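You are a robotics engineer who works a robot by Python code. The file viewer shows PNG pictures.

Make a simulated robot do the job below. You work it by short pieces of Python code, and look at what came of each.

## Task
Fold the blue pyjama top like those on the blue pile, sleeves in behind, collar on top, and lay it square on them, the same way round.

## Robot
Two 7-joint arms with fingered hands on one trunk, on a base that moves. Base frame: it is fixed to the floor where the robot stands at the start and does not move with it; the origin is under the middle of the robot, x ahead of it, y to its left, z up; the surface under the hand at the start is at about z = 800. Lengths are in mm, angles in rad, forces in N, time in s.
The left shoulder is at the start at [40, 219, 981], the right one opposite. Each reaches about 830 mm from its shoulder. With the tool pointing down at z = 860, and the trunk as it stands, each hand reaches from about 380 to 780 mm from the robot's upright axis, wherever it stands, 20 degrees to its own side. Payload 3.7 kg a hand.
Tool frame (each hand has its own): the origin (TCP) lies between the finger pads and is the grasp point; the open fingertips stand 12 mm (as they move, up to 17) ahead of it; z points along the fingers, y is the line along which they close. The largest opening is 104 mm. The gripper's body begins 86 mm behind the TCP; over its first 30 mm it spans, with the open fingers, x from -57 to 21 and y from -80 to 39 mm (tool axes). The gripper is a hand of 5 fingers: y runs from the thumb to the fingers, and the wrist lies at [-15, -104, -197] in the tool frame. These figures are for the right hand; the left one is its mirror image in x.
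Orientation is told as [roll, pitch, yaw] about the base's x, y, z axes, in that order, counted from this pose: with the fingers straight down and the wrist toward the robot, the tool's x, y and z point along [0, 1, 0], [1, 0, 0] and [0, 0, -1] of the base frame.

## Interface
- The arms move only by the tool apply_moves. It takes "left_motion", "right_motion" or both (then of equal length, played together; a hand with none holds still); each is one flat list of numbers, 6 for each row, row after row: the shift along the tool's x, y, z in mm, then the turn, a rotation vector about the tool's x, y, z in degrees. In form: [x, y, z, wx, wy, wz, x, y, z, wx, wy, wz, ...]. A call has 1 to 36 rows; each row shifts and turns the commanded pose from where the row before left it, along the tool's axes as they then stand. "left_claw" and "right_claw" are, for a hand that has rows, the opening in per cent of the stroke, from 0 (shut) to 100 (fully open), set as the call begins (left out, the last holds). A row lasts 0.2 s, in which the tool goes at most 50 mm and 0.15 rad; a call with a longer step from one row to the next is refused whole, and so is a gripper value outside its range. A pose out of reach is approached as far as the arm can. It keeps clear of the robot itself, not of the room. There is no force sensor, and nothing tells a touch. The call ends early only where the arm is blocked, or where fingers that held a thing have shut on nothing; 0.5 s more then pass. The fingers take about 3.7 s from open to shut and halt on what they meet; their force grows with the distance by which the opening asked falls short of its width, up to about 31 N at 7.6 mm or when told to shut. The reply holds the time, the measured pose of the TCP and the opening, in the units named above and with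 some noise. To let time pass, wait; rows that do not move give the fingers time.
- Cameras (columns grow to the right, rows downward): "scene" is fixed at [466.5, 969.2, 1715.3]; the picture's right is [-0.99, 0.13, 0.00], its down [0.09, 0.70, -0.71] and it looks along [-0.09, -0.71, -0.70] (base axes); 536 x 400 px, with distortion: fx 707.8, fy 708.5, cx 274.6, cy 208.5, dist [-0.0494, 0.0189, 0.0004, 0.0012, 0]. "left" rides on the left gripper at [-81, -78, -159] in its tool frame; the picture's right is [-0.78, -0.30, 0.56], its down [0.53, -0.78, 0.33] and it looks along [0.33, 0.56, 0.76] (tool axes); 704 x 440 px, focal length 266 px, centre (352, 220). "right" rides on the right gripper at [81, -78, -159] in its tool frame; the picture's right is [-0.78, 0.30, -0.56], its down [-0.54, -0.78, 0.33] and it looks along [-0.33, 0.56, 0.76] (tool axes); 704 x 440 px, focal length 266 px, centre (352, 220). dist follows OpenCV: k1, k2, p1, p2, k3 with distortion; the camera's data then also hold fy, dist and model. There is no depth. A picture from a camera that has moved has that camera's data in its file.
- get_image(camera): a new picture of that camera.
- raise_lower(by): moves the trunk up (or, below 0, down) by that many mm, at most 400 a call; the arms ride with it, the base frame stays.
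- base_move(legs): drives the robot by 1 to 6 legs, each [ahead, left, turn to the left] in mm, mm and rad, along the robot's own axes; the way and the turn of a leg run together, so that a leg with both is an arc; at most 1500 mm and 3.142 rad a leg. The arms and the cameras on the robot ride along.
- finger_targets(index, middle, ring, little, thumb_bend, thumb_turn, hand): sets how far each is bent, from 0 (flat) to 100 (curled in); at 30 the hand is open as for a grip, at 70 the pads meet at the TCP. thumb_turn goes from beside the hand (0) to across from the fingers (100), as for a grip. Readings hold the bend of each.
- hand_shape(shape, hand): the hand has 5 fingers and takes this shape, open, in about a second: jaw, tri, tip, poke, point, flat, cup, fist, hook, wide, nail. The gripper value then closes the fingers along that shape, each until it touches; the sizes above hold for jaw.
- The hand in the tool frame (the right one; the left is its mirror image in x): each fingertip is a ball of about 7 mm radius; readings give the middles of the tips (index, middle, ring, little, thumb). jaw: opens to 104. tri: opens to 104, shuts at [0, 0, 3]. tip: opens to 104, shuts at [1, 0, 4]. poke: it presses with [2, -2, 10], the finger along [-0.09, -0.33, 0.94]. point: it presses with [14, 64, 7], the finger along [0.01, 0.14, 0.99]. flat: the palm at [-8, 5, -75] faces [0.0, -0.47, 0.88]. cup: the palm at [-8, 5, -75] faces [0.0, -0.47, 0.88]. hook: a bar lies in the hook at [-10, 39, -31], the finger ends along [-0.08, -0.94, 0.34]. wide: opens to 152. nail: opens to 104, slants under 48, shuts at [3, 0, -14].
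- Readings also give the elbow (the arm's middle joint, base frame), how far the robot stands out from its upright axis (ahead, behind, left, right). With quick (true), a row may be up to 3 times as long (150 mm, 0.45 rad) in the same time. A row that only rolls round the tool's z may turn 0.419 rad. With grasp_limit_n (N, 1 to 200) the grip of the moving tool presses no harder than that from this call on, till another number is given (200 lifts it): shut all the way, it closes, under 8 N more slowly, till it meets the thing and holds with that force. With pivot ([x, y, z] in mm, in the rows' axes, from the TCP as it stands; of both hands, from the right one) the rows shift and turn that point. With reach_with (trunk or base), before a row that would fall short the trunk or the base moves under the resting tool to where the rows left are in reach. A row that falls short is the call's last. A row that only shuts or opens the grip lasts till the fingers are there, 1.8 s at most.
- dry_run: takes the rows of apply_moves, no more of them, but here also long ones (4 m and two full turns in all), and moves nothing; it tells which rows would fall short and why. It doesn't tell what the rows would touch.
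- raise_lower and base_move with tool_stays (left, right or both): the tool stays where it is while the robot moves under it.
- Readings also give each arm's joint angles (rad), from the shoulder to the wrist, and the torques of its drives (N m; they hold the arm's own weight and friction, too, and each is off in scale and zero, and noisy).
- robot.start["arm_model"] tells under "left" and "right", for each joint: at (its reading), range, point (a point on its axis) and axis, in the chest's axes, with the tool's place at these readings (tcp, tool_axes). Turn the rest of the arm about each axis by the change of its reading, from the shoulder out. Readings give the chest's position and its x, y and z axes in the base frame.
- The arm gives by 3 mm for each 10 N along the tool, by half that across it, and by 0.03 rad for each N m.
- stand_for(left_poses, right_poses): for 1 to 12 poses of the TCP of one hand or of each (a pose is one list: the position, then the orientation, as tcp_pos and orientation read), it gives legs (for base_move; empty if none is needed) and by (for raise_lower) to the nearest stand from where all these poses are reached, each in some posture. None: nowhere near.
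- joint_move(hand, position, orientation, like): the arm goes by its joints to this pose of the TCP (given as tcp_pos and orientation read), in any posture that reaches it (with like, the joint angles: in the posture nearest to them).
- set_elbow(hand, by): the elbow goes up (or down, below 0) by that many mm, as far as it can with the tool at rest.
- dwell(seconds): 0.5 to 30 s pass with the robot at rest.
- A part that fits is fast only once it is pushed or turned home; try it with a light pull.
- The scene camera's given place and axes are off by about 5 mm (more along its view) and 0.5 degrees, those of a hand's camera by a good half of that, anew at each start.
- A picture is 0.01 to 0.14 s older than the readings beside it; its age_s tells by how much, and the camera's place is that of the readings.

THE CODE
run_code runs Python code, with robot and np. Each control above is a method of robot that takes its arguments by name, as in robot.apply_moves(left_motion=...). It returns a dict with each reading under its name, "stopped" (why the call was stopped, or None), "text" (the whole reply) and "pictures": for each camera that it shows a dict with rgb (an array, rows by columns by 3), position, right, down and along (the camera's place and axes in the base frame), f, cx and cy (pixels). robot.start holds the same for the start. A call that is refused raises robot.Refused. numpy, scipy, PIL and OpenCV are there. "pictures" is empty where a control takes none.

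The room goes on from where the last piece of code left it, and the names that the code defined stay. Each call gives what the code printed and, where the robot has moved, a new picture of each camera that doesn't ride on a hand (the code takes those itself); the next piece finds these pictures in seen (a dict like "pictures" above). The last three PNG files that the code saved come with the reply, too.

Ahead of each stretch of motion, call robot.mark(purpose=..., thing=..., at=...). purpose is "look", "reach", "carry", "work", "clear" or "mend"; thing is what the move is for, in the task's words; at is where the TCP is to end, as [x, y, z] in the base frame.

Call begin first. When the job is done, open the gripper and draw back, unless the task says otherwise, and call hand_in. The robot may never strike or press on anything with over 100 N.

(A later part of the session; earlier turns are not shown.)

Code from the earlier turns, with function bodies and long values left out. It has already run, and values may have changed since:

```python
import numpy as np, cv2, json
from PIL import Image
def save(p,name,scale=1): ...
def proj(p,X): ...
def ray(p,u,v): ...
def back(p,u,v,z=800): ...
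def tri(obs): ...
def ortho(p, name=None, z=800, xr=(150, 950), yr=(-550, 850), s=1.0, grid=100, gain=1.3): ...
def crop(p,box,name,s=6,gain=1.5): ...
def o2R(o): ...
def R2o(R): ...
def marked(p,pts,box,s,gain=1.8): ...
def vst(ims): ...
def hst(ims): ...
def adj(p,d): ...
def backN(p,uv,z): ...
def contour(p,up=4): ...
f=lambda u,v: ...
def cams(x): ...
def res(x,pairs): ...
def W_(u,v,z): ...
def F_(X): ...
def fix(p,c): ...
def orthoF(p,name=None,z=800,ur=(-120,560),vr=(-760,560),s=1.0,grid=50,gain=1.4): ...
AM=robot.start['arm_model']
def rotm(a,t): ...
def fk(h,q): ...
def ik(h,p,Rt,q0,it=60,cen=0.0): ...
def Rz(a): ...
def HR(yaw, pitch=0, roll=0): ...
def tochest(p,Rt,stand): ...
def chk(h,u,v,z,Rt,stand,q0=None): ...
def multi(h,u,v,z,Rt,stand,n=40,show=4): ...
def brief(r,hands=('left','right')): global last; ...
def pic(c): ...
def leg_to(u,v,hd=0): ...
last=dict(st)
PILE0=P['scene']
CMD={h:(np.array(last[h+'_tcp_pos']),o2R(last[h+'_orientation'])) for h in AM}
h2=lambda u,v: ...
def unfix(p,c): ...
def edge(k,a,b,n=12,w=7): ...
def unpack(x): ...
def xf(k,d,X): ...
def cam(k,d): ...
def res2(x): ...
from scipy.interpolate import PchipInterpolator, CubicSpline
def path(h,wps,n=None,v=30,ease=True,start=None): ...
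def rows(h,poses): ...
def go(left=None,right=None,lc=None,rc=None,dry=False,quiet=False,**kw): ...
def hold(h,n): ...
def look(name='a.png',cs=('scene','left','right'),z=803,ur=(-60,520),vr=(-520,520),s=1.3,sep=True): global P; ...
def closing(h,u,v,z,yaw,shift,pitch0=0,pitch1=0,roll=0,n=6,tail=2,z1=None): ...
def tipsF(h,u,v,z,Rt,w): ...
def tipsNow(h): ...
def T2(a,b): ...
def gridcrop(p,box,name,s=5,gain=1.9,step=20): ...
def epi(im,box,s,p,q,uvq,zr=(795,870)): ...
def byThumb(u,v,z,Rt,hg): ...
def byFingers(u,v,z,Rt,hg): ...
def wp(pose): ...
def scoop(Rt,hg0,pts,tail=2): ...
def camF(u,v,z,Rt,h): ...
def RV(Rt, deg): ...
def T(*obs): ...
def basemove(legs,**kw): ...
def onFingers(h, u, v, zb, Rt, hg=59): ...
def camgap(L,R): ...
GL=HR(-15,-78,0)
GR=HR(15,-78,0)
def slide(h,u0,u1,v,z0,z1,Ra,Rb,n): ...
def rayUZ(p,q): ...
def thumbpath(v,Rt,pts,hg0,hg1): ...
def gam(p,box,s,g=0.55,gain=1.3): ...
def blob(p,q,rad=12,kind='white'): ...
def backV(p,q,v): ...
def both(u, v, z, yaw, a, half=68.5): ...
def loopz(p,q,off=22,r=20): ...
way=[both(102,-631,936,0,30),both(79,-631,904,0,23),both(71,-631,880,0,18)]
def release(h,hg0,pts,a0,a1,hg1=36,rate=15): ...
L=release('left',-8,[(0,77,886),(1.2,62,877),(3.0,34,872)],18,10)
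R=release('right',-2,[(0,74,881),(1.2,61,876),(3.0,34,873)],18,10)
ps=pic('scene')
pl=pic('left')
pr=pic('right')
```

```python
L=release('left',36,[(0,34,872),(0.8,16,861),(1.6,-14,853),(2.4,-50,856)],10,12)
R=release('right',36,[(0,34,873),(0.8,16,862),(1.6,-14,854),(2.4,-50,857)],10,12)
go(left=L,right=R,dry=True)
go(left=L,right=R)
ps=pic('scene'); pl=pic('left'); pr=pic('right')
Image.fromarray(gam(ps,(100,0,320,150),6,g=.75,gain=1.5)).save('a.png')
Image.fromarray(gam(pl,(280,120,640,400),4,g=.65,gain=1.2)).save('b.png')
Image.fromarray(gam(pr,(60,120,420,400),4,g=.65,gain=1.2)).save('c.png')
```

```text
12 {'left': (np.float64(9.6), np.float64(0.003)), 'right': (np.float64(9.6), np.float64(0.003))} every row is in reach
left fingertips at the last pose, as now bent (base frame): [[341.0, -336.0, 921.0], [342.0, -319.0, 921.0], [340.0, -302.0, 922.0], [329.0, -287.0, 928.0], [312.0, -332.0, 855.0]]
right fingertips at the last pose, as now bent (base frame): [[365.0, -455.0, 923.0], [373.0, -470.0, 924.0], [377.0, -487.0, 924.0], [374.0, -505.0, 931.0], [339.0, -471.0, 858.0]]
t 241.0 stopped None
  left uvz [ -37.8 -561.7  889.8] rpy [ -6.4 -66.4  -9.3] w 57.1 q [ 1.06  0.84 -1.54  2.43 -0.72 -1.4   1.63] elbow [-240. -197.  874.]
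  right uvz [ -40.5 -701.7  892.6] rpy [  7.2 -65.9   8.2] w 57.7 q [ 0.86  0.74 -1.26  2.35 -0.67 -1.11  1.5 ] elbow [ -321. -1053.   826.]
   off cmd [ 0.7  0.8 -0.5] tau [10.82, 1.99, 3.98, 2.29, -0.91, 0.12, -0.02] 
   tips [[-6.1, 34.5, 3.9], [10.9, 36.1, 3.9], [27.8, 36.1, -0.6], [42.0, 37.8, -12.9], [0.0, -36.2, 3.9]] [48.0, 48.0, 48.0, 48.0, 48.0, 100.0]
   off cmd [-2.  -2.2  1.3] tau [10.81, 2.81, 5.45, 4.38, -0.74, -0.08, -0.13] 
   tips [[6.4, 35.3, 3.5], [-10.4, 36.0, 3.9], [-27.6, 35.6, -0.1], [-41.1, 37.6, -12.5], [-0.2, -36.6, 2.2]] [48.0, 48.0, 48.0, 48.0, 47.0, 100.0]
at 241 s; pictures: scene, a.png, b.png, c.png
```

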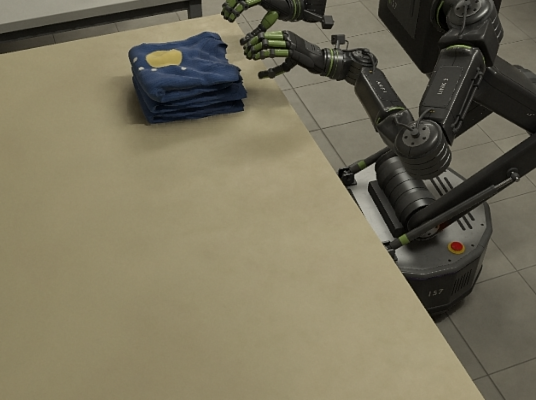

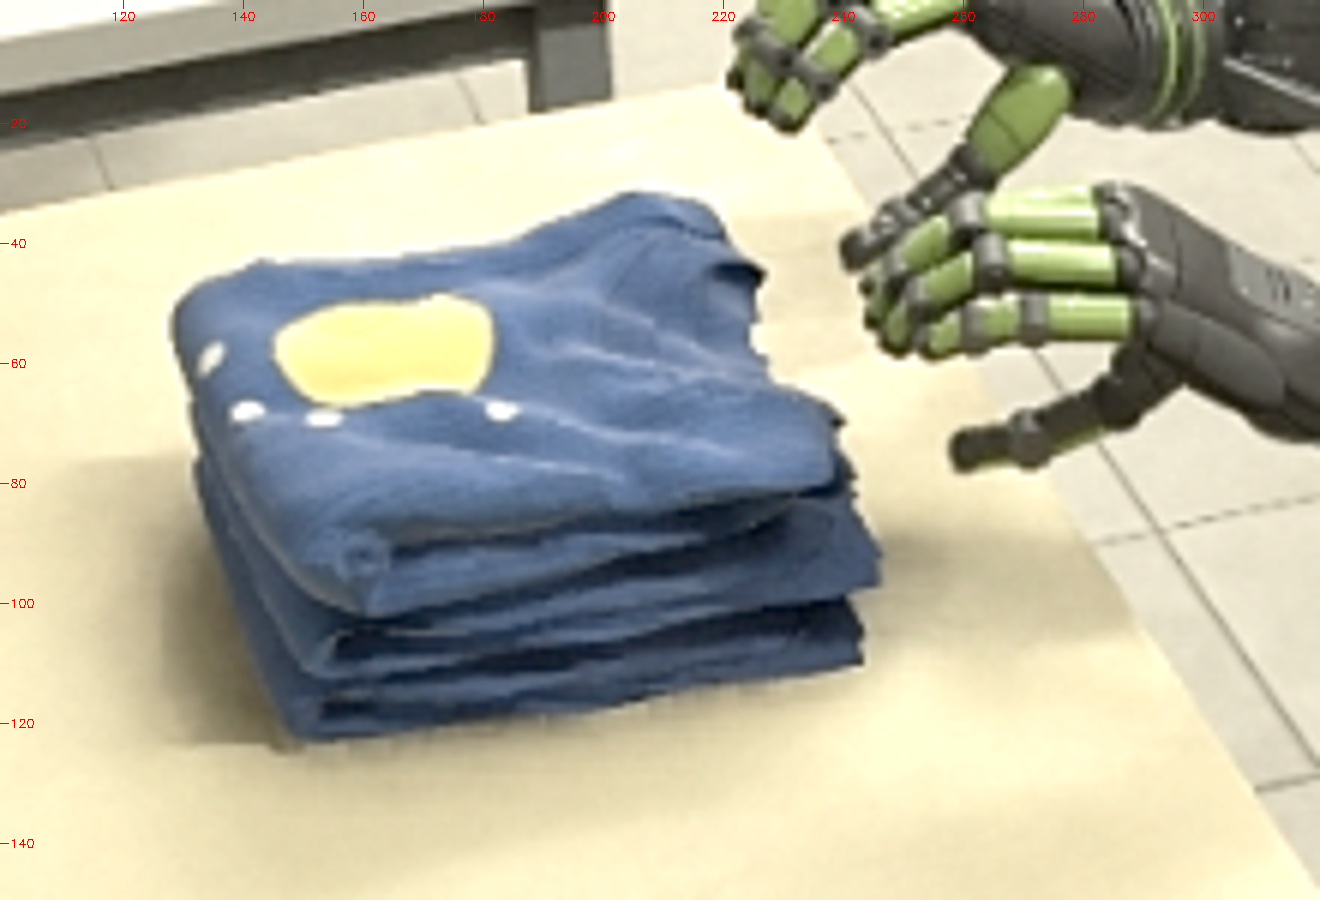

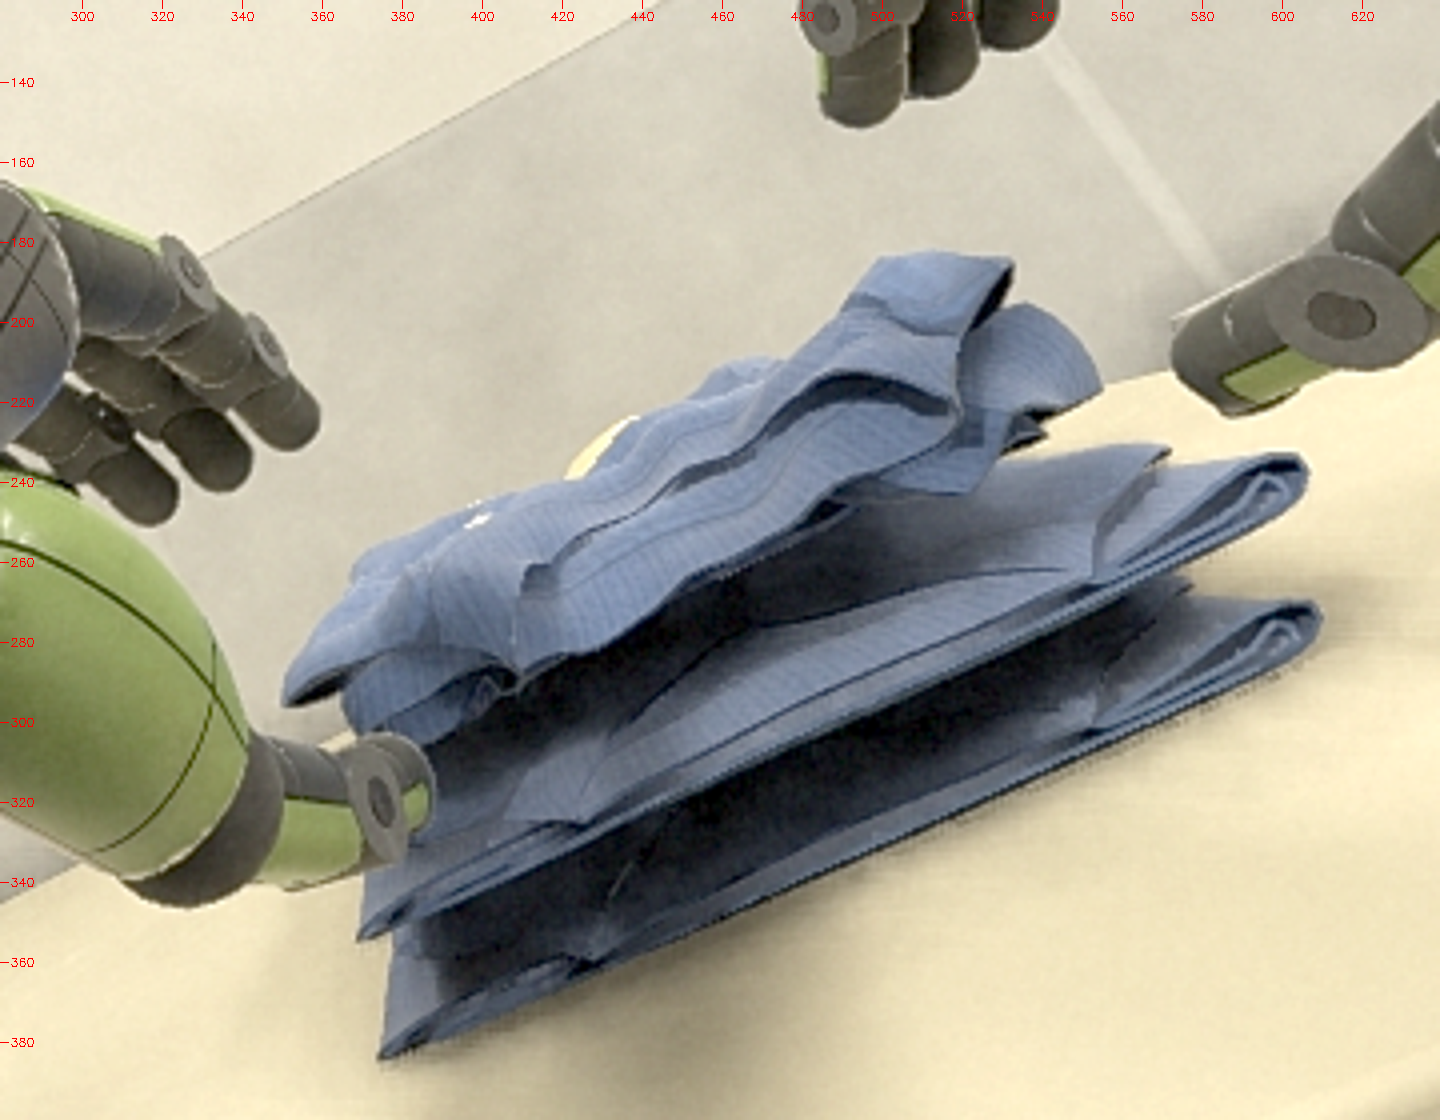

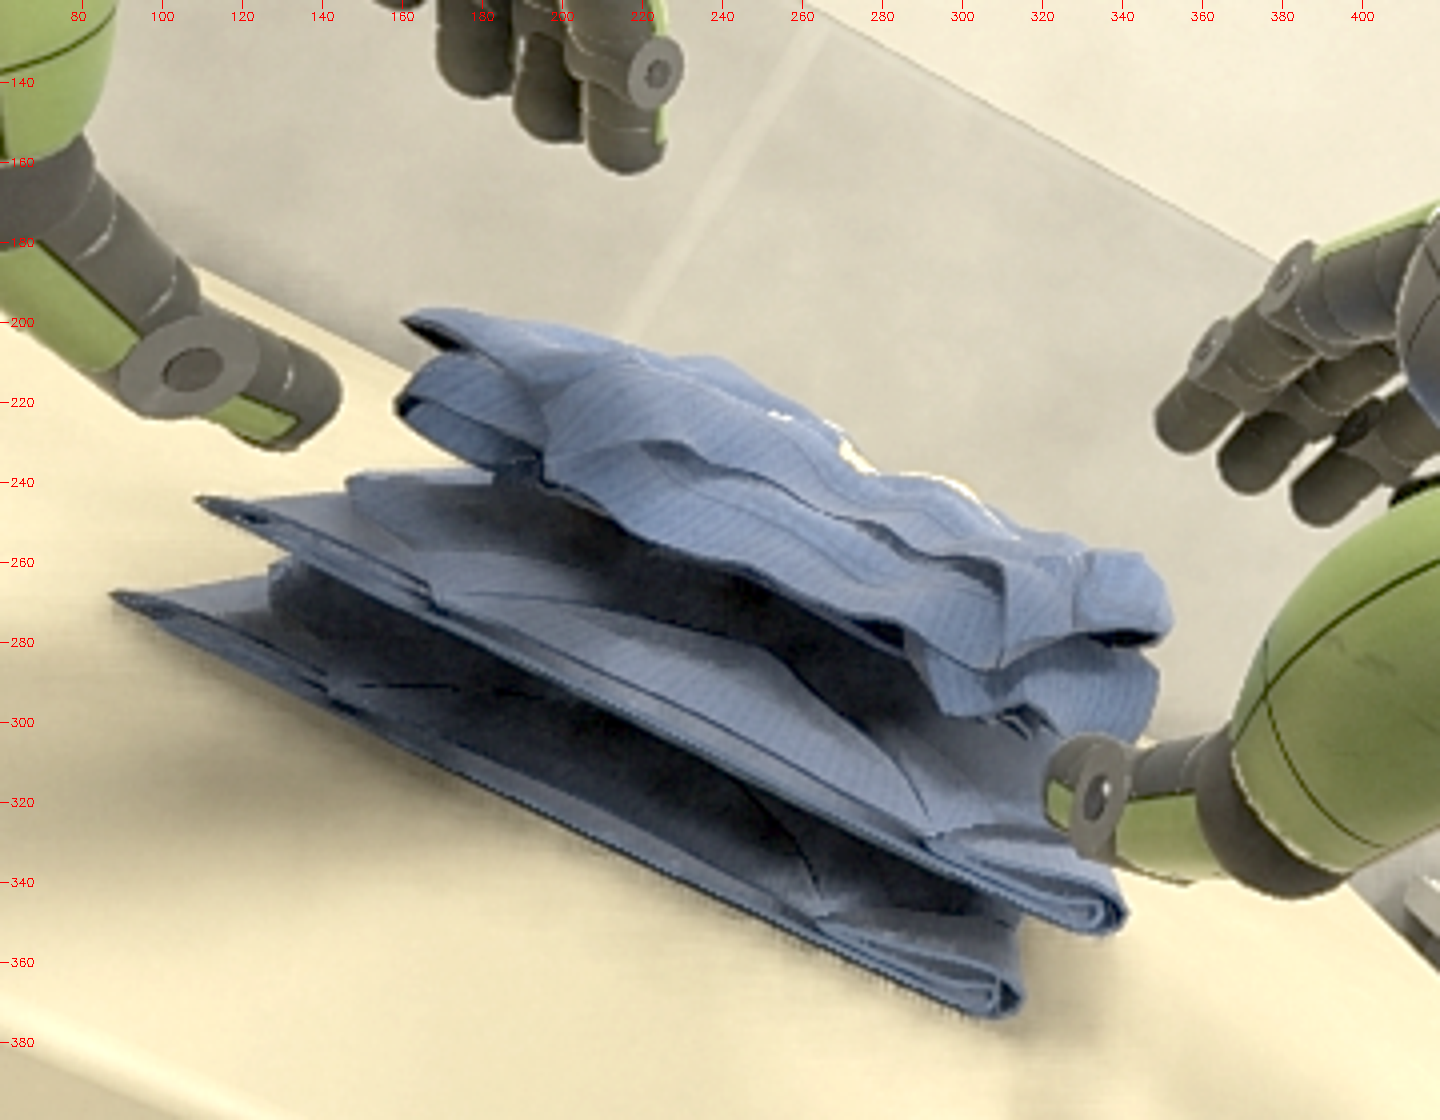

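```python
print('my collar L',T((pl,408,292),(pr,195,238)))
print('my collar R',T((pl,519,222),(pr,310,286),(ps,226.5,45)))
print('my shoulder L',T((pl,350,295),(pr,160,199)))
print('my shoulder R',T((pl,533,185),(pr,352,277)))
print('my hem L',T((pl,368,301),(pr,158,221)))
print('my hem R',T((pl,555,217),(pr,343,304)))
print('my flap R',T((pl,522,242),(pr,295,298)))
print('pile hem L',T((pl,369,354),(pr,108,244)),'lower',T((pl,374,384),(pr,87,268)))
print('pile hem R',T((pl,606,238),(pr,341,350)),'lower',T((pl,610,275),(pr,315,371)))
print('pile collar L',T((pl,427,325),(pr,168,269)),'R',T((pl,552,264),(pr,291,329)))
Image.fromarray(hst([gam(PILE0,(115,20,260,135),5,g=.75,gain=1.5),gam(ps,(115,20,260,135),5,g=.75,gain=1.5)])).save('a.png')
Image.fromarray(gam(pl,(340,170,570,340),6,g=.45,gain=1.15)).save('b.png')
Image.fromarray(gam(pr,(140,180,370,340),6,g=.45,gain=1.15)).save('c.png')
```

```text
my collar L (array([  -5.9, -583.9,  855.8]), [array([-1.1, -1.9]), array([-1.3,  1.8])])
my collar R (array([ -10.7, -683.1,  864.7]), [array([-1. , -1.6]), array([-0. ,  0.9]), array([0.1, 0.4])])
my shoulder L (array([   9.3, -537. ,  871.5]), [array([0.4, 0.7]), array([ 0.4, -0.7])])
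my shoulder R (array([   1.2, -712.8,  885.1]), [array([-1.7, -2.4]), array([-1.1,  2.4])])
my hem L (array([  -3.1, -551.6,  858.9]), [array([2.1, 3.1]), array([ 1.8, -3.4])])
my hem R (array([  11.6, -718.3,  857. ]), [array([-3.7, -5.5]), array([-2.9,  5.1])])
my flap R (array([ -11.1, -676.6,  850.7]), [array([-1. , -1.2]), array([-0.6,  1.3])])
pile hem L (array([  -7.7, -533.6,  825.8]), [array([0.2, 0.3]), array([ 0.2, -0.3])]) lower (array([   6.8, -522.5,  799.3]), [array([0.2, 0.5]), array([ 0.4, -0.5])])
pile hem R (array([  -1.9, -731.9,  826.7]), [array([-2.9, -3.2]), array([-1.5,  3.3])]) lower (array([   0.8, -720.5,  802.1]), [array([-3.2, -3.5]), array([-1.6,  3.6])])
pile collar L (array([ -21.3, -585.1,  830.9]), [array([-0.8, -1.4]), array([-1. ,  1.3])]) R (array([ -11.8, -685.3,  828.3]), [array([-1.4, -1.6]), array([-0.8,  1.7])])
at 241 s; pictures: a.png, b.png, c.png
```

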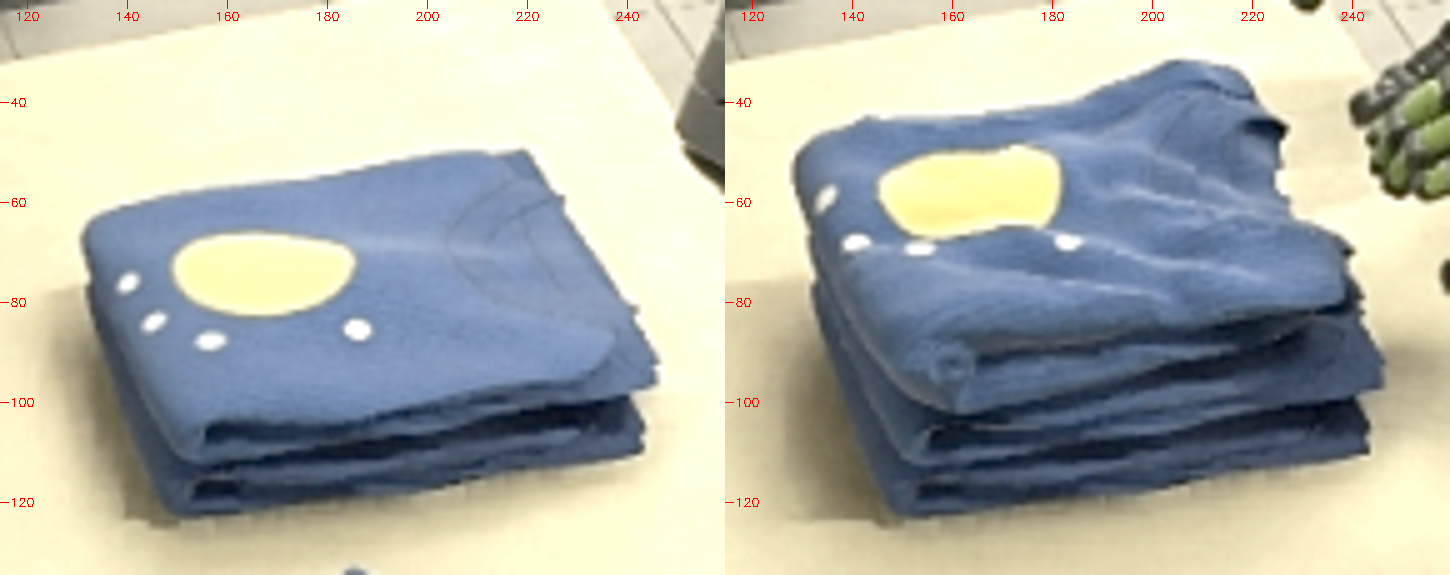

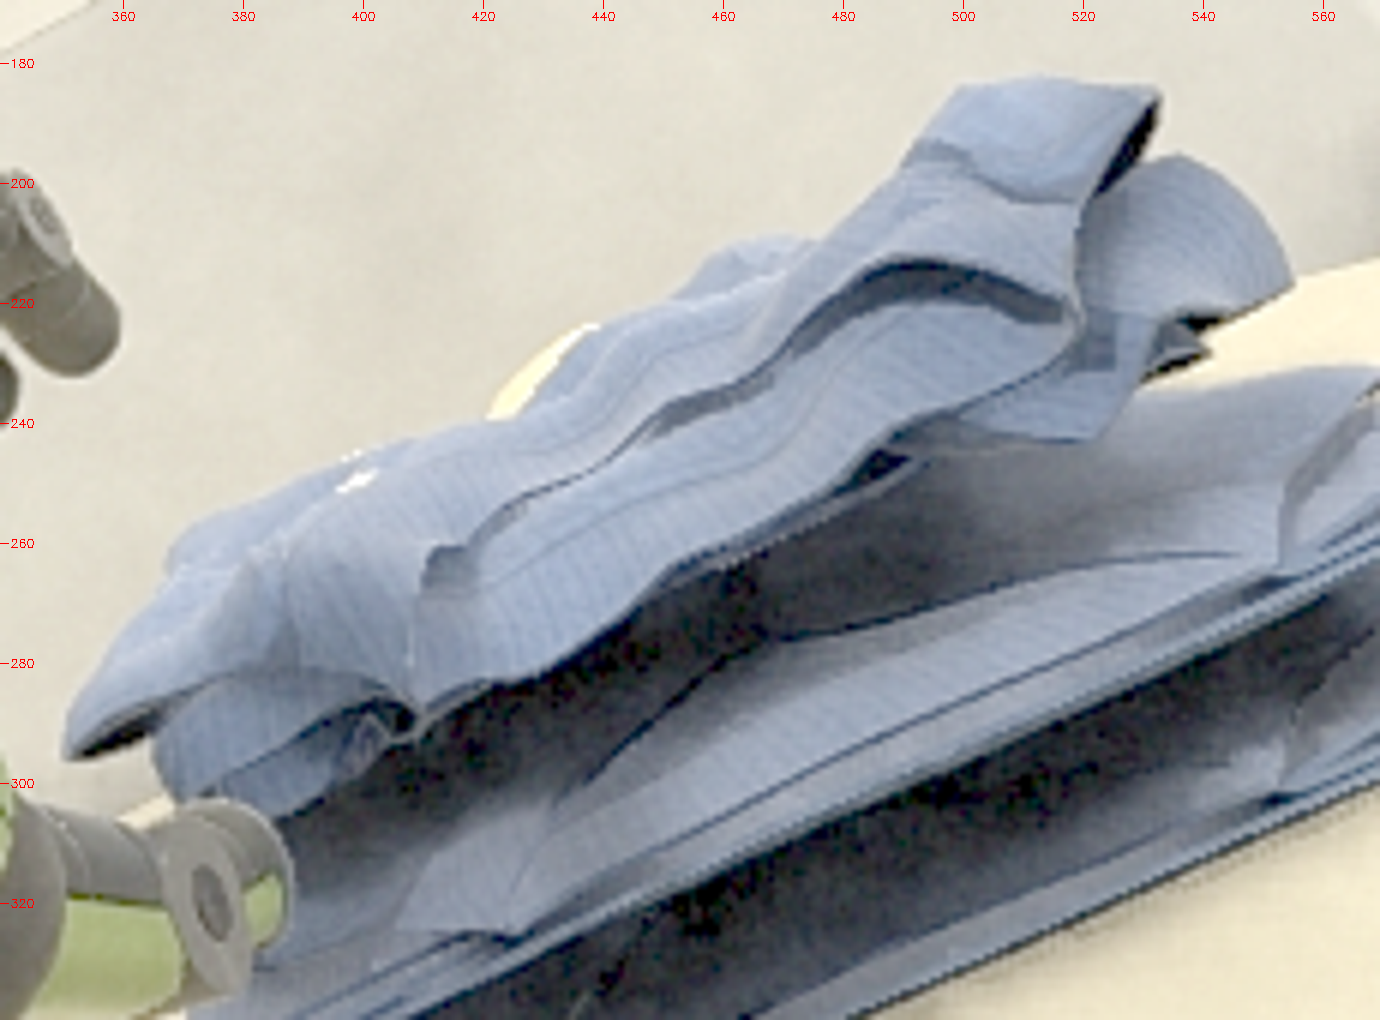

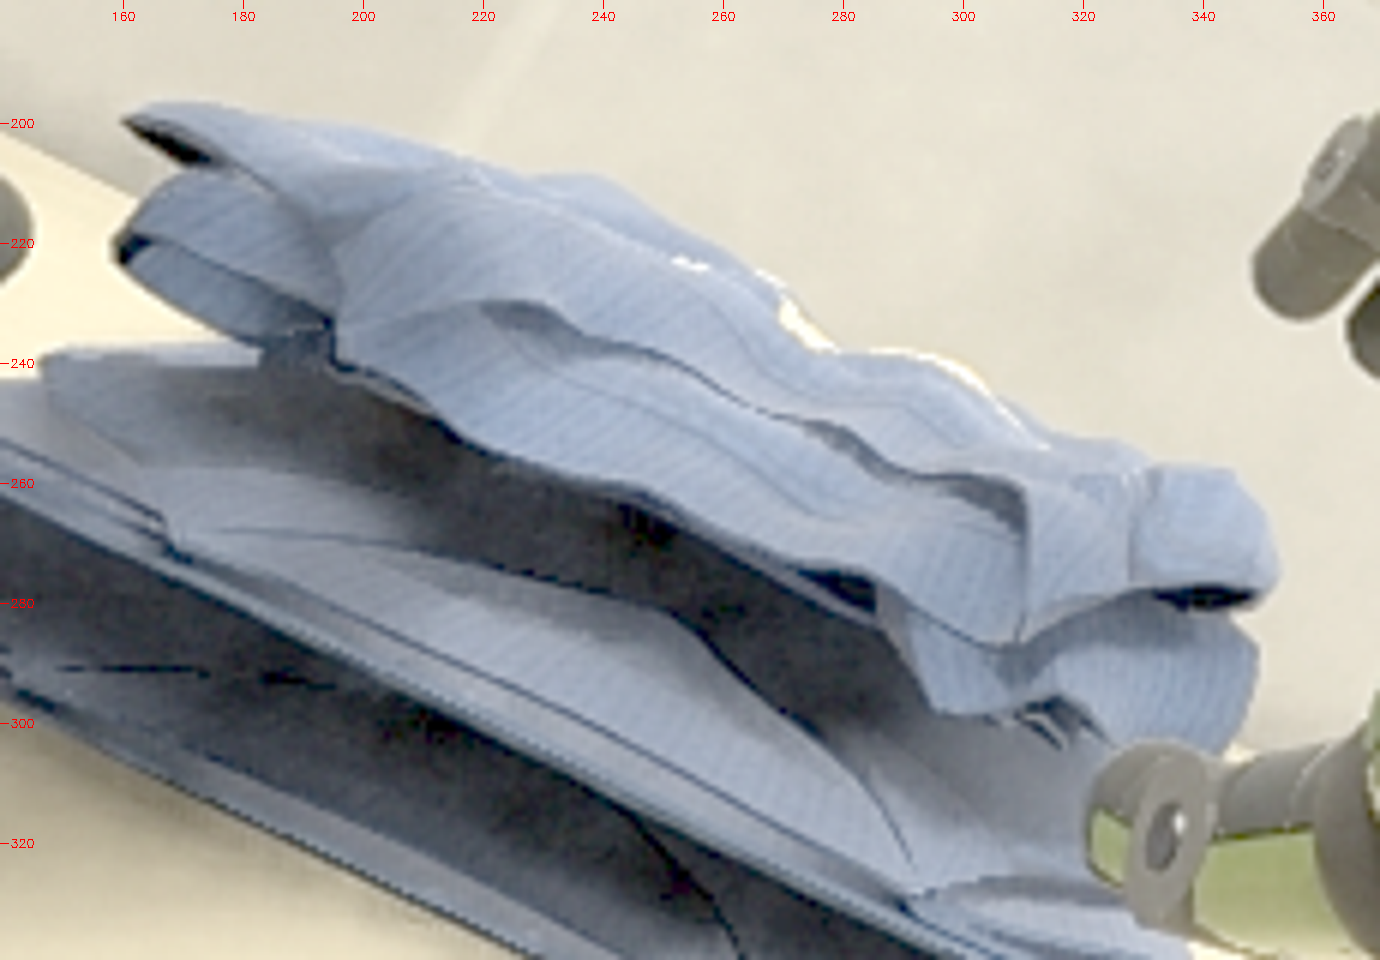

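```python
way=[both(-62,-631,935,0,25,72),both(-70,-631,1010,0,55,85)]
L=path('left',[w[0] for w in way],n=9); R=path('right',[w[1] for w in way],n=9)
go(left=L,right=R,dry=True)
robot.mark(purpose='clear',thing='blue pyjama top: hands up and back from the pile',at=[float(x) for x in R[-1][0]])
low={'left':pl,'right':pr,'scene':ps}
go(left=L,right=R,lc=100,rc=100)
ps=pic('scene'); pl=pic('left'); pr=pic('right')
Image.fromarray(gam(ps,(100,0,320,150),6,g=.75,gain=1.5)).save('a.png')
Image.fromarray(gam(pl,(300,130,640,420),4,g=.65,gain=1.2)).save('b.png')
Image.fromarray(gam(pr,(60,130,400,420),4,g=.65,gain=1.2)).save('c.png')
```

```text
9 {'left': (np.float64(20.0), np.float64(0.124)), 'right': (np.float64(19.9), np.float64(0.124))} left hand would fall short: row 2, 3, 4, 5, 6, 7, 8, 9 (row 2: joint 4 at its end (1 is at the shoulder); short by 6.0 mm and 0.017 rad; another posture of the arm reaches the last pose; with reach_with the robot looks for a place from which the rows are in reach)
left fingertips at the last pose, as now bent (base frame): [[323.0, -324.0, 1022.0], [323.0, -307.0, 1019.0], [320.0, -290.0, 1019.0], [316.0, -274.0, 1028.0], [258.0, -327.0, 993.0]]
right fingertips at the last pose, as now bent (base frame): [[354.0, -474.0, 1023.0], [360.0, -489.0, 1020.0], [365.0, -506.0, 1020.0], [368.0, -522.
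t 242.5 stopped None
  left uvz [ -47.9 -561.9  907.7] rpy [ -8.6 -61.7  -7.3] w 101.1 q [ 1.13  0.83 -1.49  2.51 -0.52 -1.47  1.57] elbow [-231. -199.  889.]
  right uvz [ -54.6 -702.4  914.3] rpy [  9.3 -60.2   6.3] w 96.6 q [ 0.94  0.74 -1.21  2.45 -0.41 -1.23  1.39] elbow [ -308. -1053.   844.]
   off cmd [  22.1  -15.9 -102.3] tau [10.27, 1.58, 3.62, 2.19, -1.0, 0.15, -0.09] 
   tips [[-5.8, 57.7, 2.8], [11.1, 59.4, 4.3], [27.8, 60.2, -0.2], [43.2, 53.4, -17.1], [-0.3, -59.8, 1.8]] [31.0, 30.0, 30.0, 34.0, 32.0, 97.0]
   off cmd [ 15.4  13.6 -95.7] tau [9.97, 1.72, 4.92, 3.08, -0.96, 0.03, -0.06] 
   tips [[6.1, 59.0, 3.3], [-10.7, 58.9, 3.9], [-28.1, 58.6, -0.3], [-42.7, 57.0, -19.1], [-0.1, -59.8, 1.7]] [30.0, 30.0, 30.0, 30.0, 34.0, 98.0]
at 243 s; pictures: scene, a.png, b.png, c.png
```

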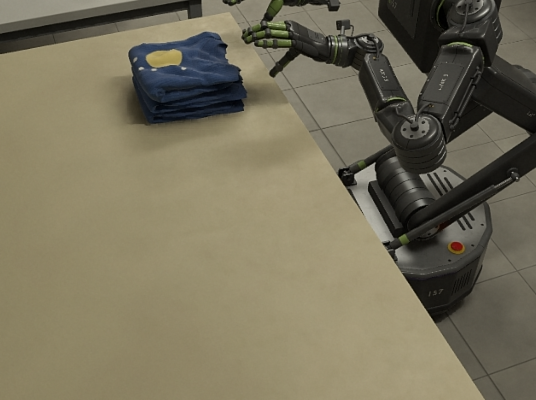

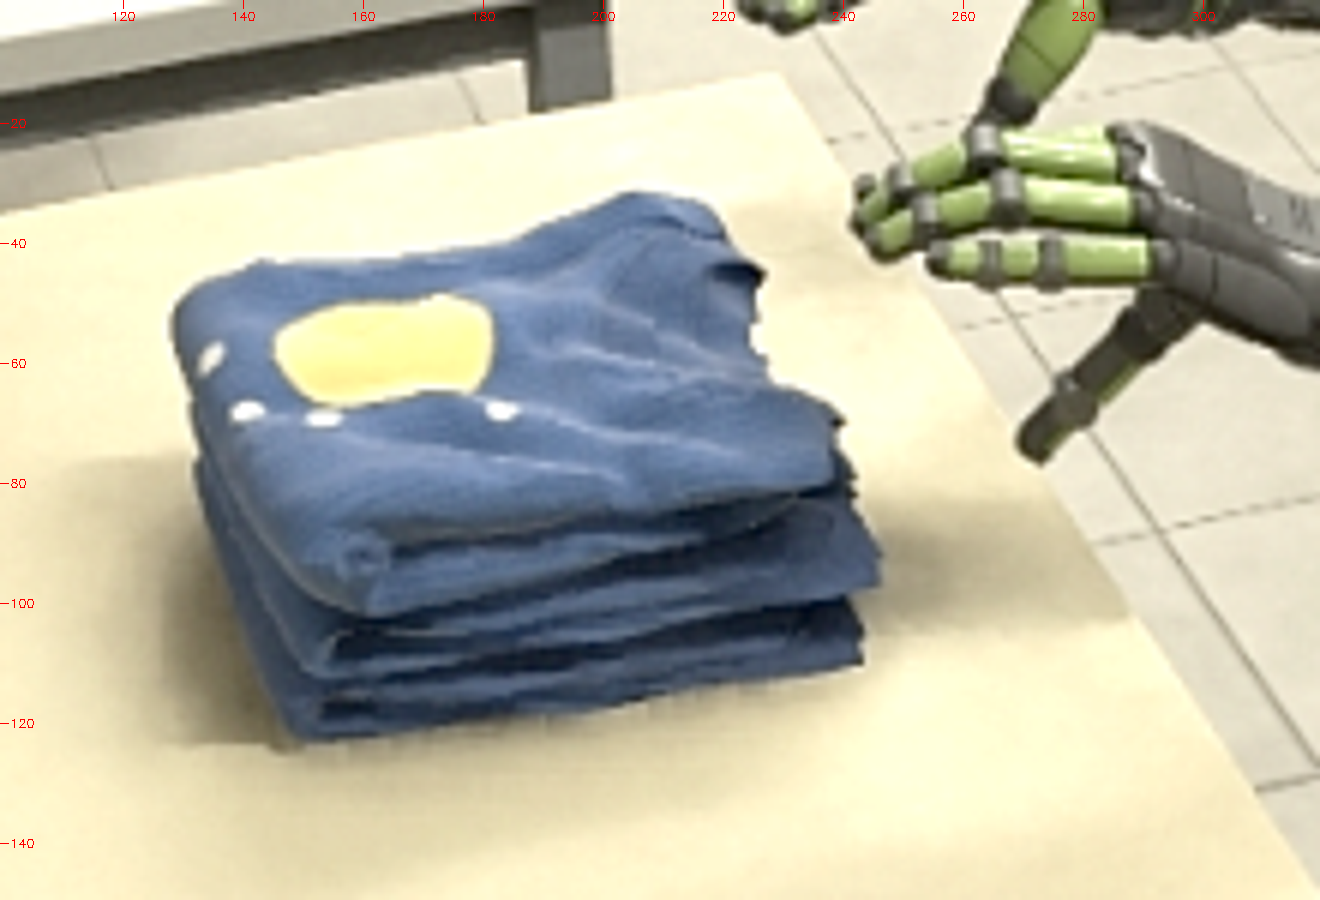

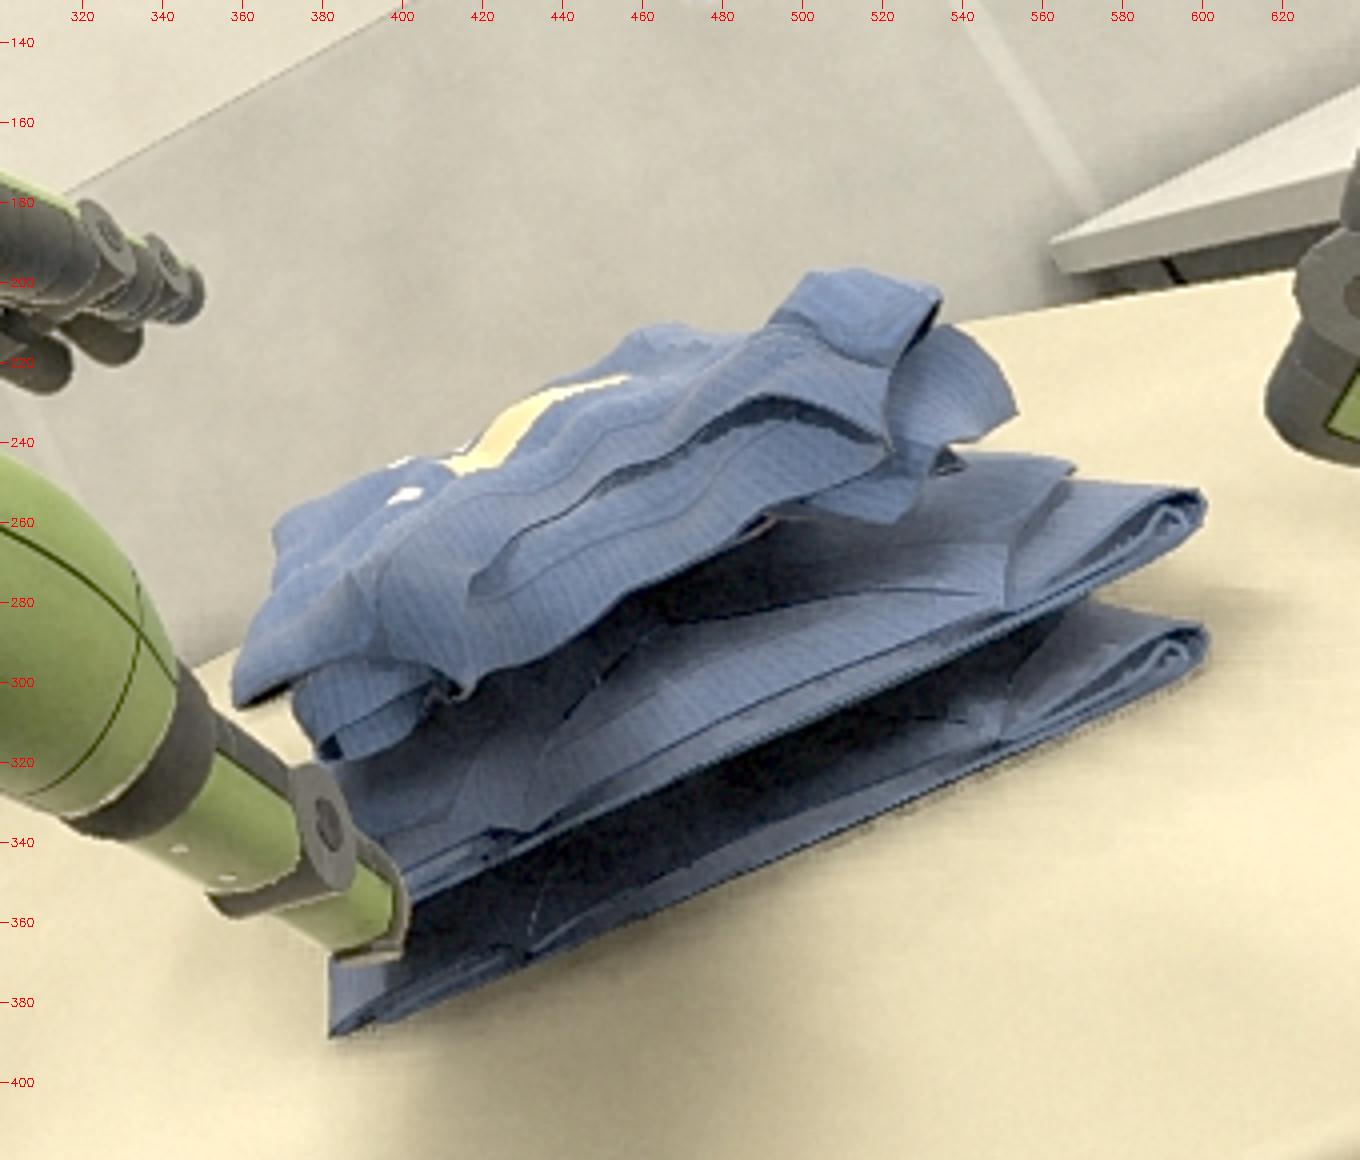

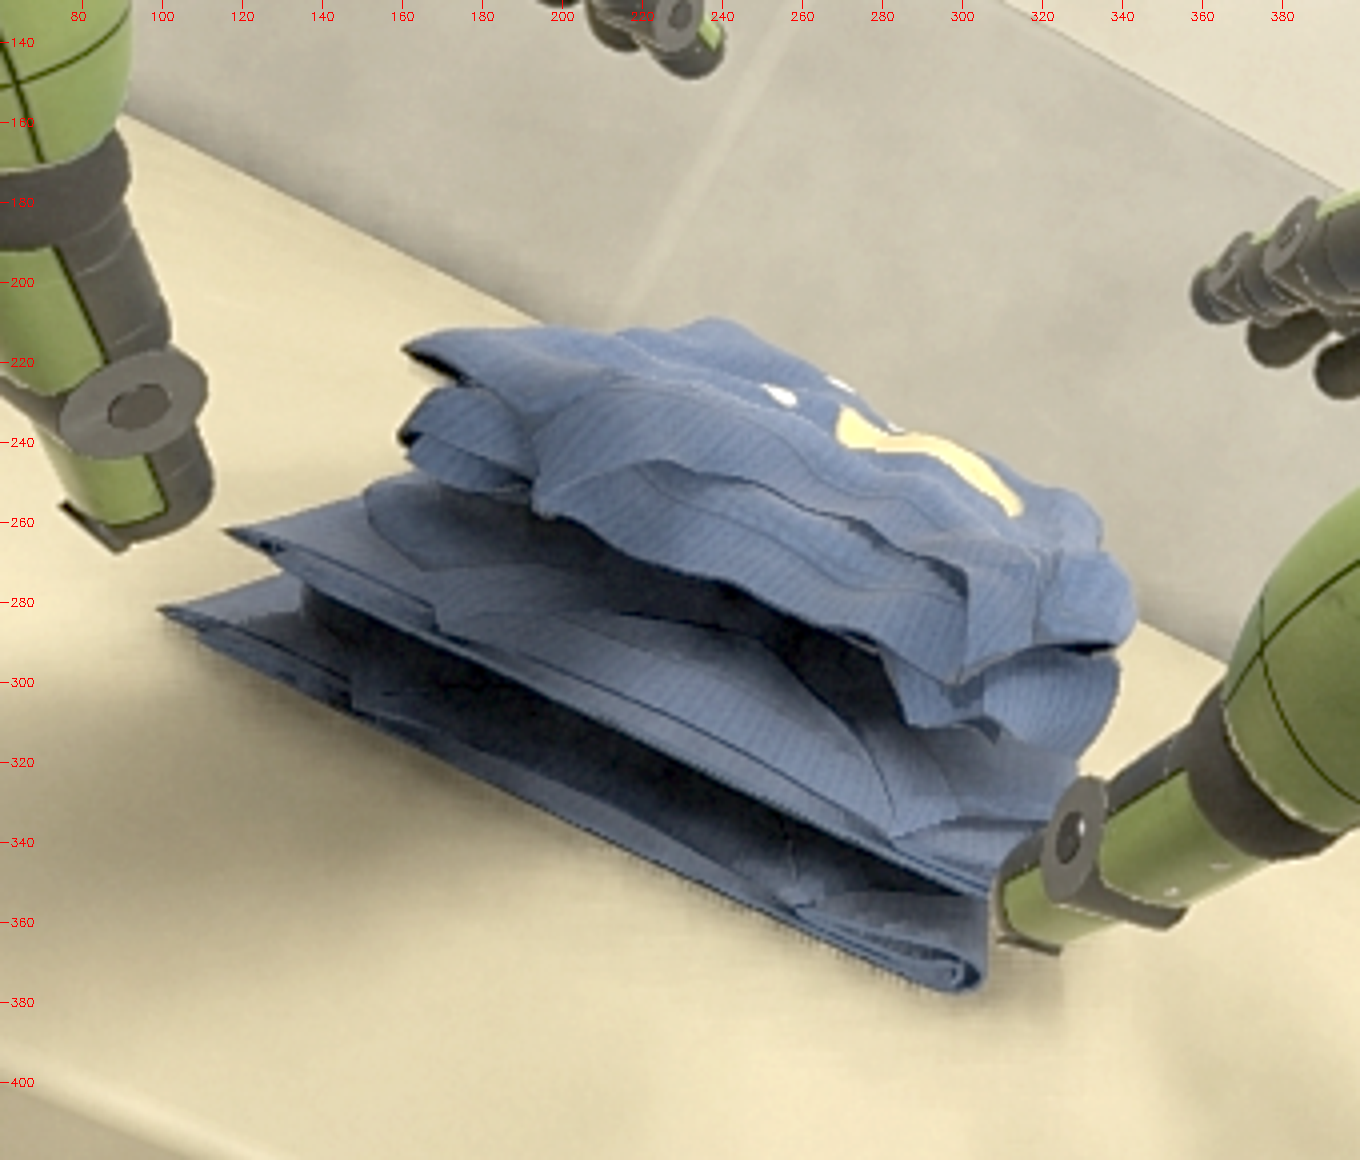

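```python
robot.mark(purpose='clear',thing='blue pyjama top: hands up and clear of the pile',at=[float(x) for x in np.array(last['right_tcp_pos'])+[0,0,160]])
r=robot.raise_lower(by=160); brief(r)
for h in AM: CMD[h]=(np.array(r[h+'_tcp_pos']),o2R(r[h+'_orientation']))
ps=pic('scene'); pl=pic('left'); pr=pic('right')
Image.fromarray(hst([gam(pl,(380,240,660,440),3,g=.65,gain=1.2),gam(pr,(40,240,320,440),3,g=.65,gain=1.2)])).save('a.png')
Image.fromarray(hst([orthoF(pl,None,z=875,ur=(-60,260),vr=(-780,-480),s=2.4,gain=1.9),orthoF(pr,None,z=875,ur=(-60,260),vr=(-780,-480),s=2.4,gain=1.9)])).save('b.png')
Image.fromarray(gam(ps,(100,0,320,150),6,g=.75,gain=1.5)).save('c.png')
```

```text
t 246.2 stopped None
  left uvz [ -47.1 -561.1 1066.6] rpy [ -8.6 -61.7  -7.3] w 101.1 q [ 1.14  0.83 -1.49  2.51 -0.52 -1.47  1.57] elbow [-232. -198. 1049.]
  right uvz [ -53.3 -702.1 1073.1] rpy [  9.3 -60.1   6.3] w 96.6 q [ 0.96  0.74 -1.23  2.45 -0.41 -1.24  1.4 ] elbow [ -306. -1054.  1006.]
at 247 s; pictures: scene, a.png, b.png, c.png
```

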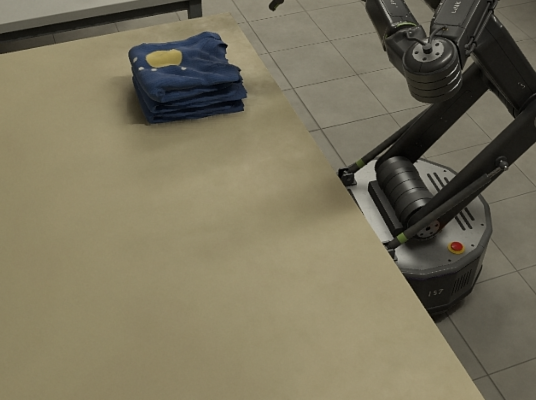

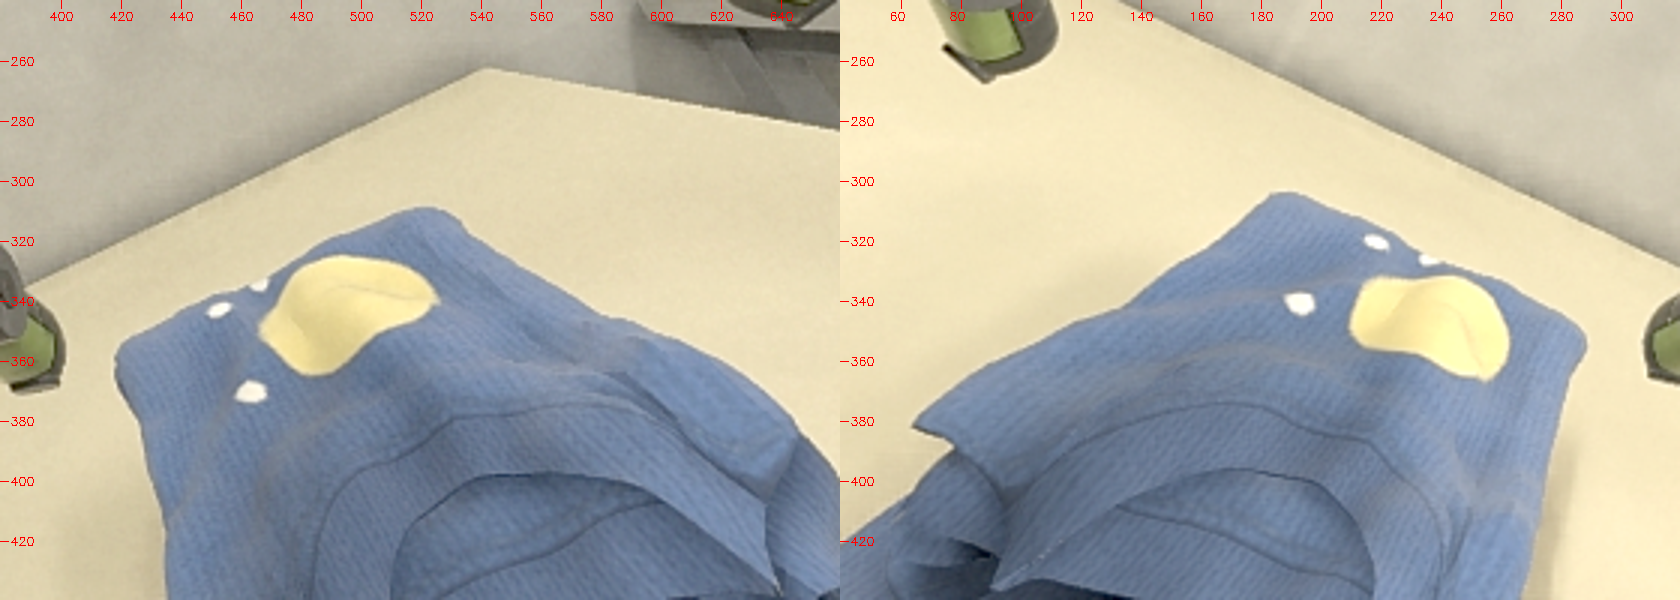

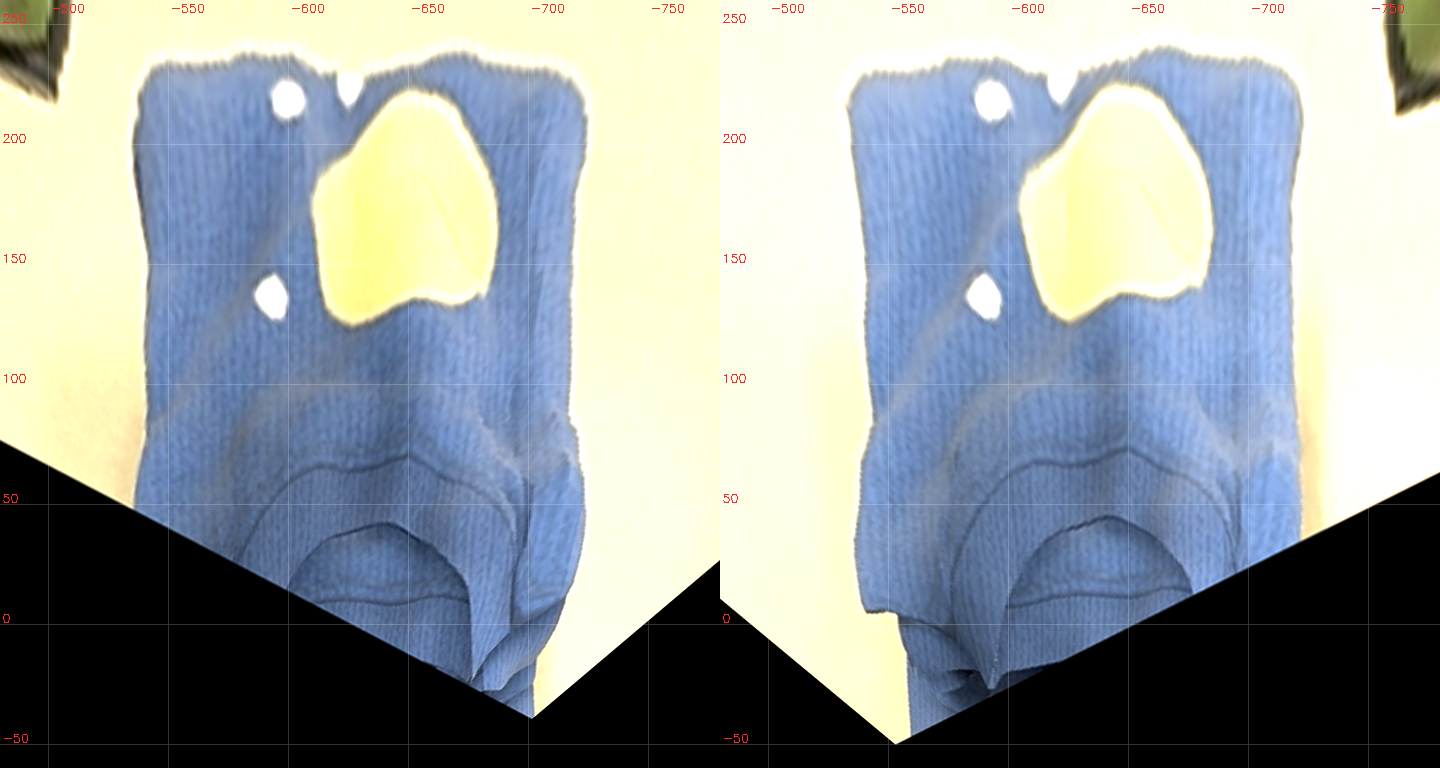

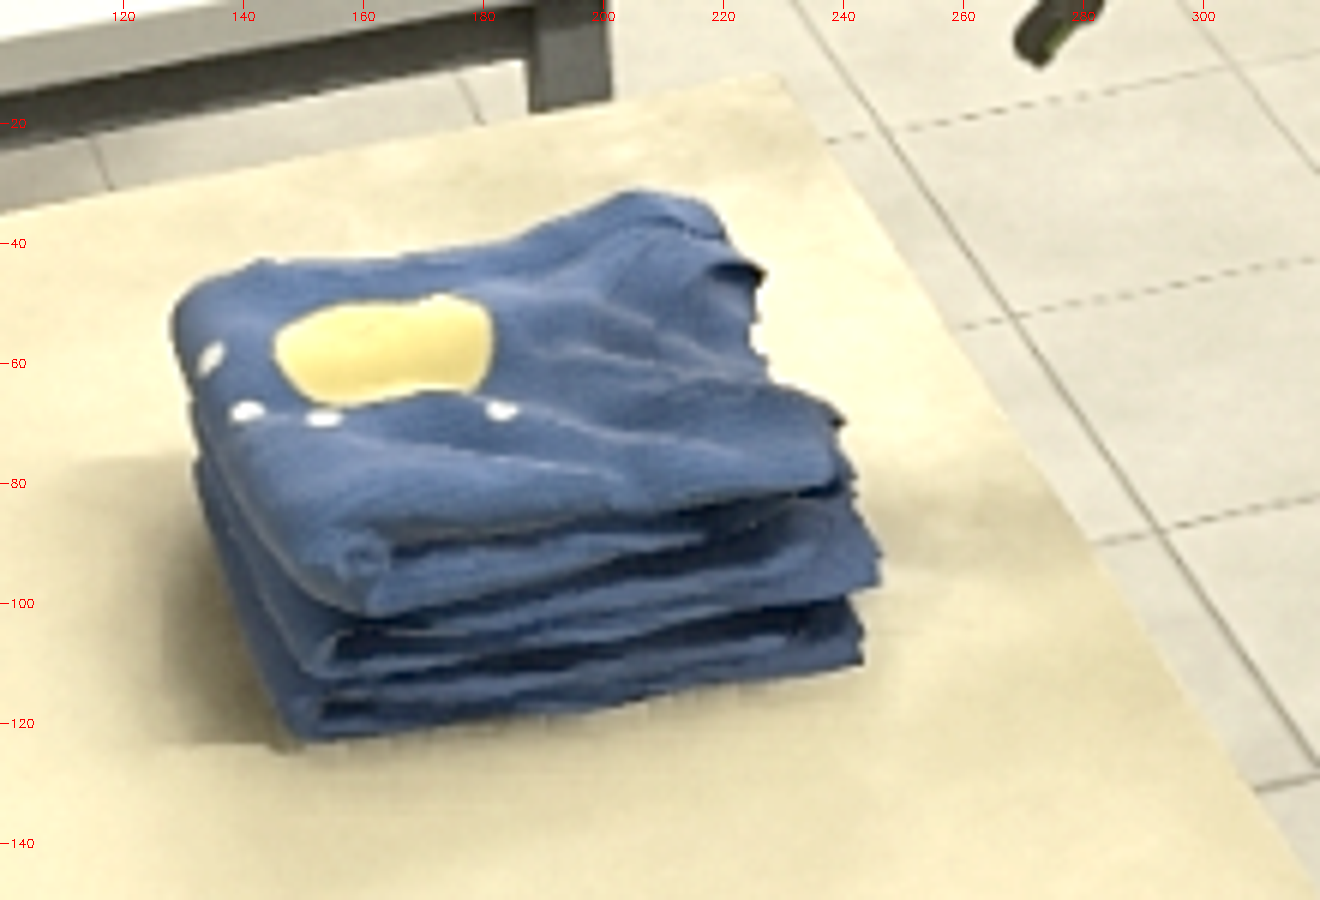

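```python
s1=T((pl,*blob(pl,(463,370),8)),(pr,*blob(pr,(193,340),8)),(ps,*blob(ps,(183,68),4))); print('star1',s1,' pile: (112.6,-588.1,845)')
s2=T((pl,*blob(pl,(452,343),6)),(pr,*blob(pr,(218,320),6)),(ps,*blob(ps,(153,69),4))); print('star2',s2,' pile: (176,-590,855)')
s3=T((pl,466,335),(pr,235,326),(ps,*blob(ps,(140,68),4))); print('star3',s3)
print('far end',[F_(back(ps,*q,z)).round().tolist() for q,z in [((128,53),875),((132,73),872),((148,93),872)]])
for z in (878,):
    print('left edge',[F_(back(pr,*q,z)).round().tolist() for q in [(172,312),(140,339),(95,360),(66,380)]])
    print('right edge',[F_(back(pl,*q,z)).round().tolist() for q in [(535,316),(560,333),(600,352),(630,371)]])
d=np.abs(ps['rgb'].astype(float)-low['scene']['rgb'].astype(float))[25:128,122:240].mean(); print('change since release',d.round(2))
```

```text
star1 (array([ 113.4, -593.8,  887.1]), [array([ 0.4, -0.1]), array([-1.1,  0.1]), array([-0.3, -0.3])])  pile: (112.6,-588.1,845)
star2 (array([ 172.5, -600.1,  896.3]), [array([ 0.4, -0.9]), array([-0.2, -0.3]), array([0.3, 0.6])])  pile: (176,-590,855)
star3 (array([ 197.5, -623.3,  887. ]), [array([-0.1, -0.7]), array([-0.3,  0.2]), array([0.1, 0.2])])
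far end [[208.0, -713.0, 875.0], [216.0, -635.0, 872.0], [200.0, -550.0, 872.0]]
left edge [[173.0, -536.0, 878.0], [89.0, -546.0, 878.0], [35.0, -540.0, 878.0], [4.0, -542.0, 878.0]]
right edge [[178.0, -719.0, 878.0], [116.0, -715.0, 878.0], [61.0, -719.0, 878.0], [26.0, -717.0, 878.0]]
change since release 6.64
at 247 s; pictures: none, as the robot has not moved
```

Request:
hand_in()

```text
Handed in.
```

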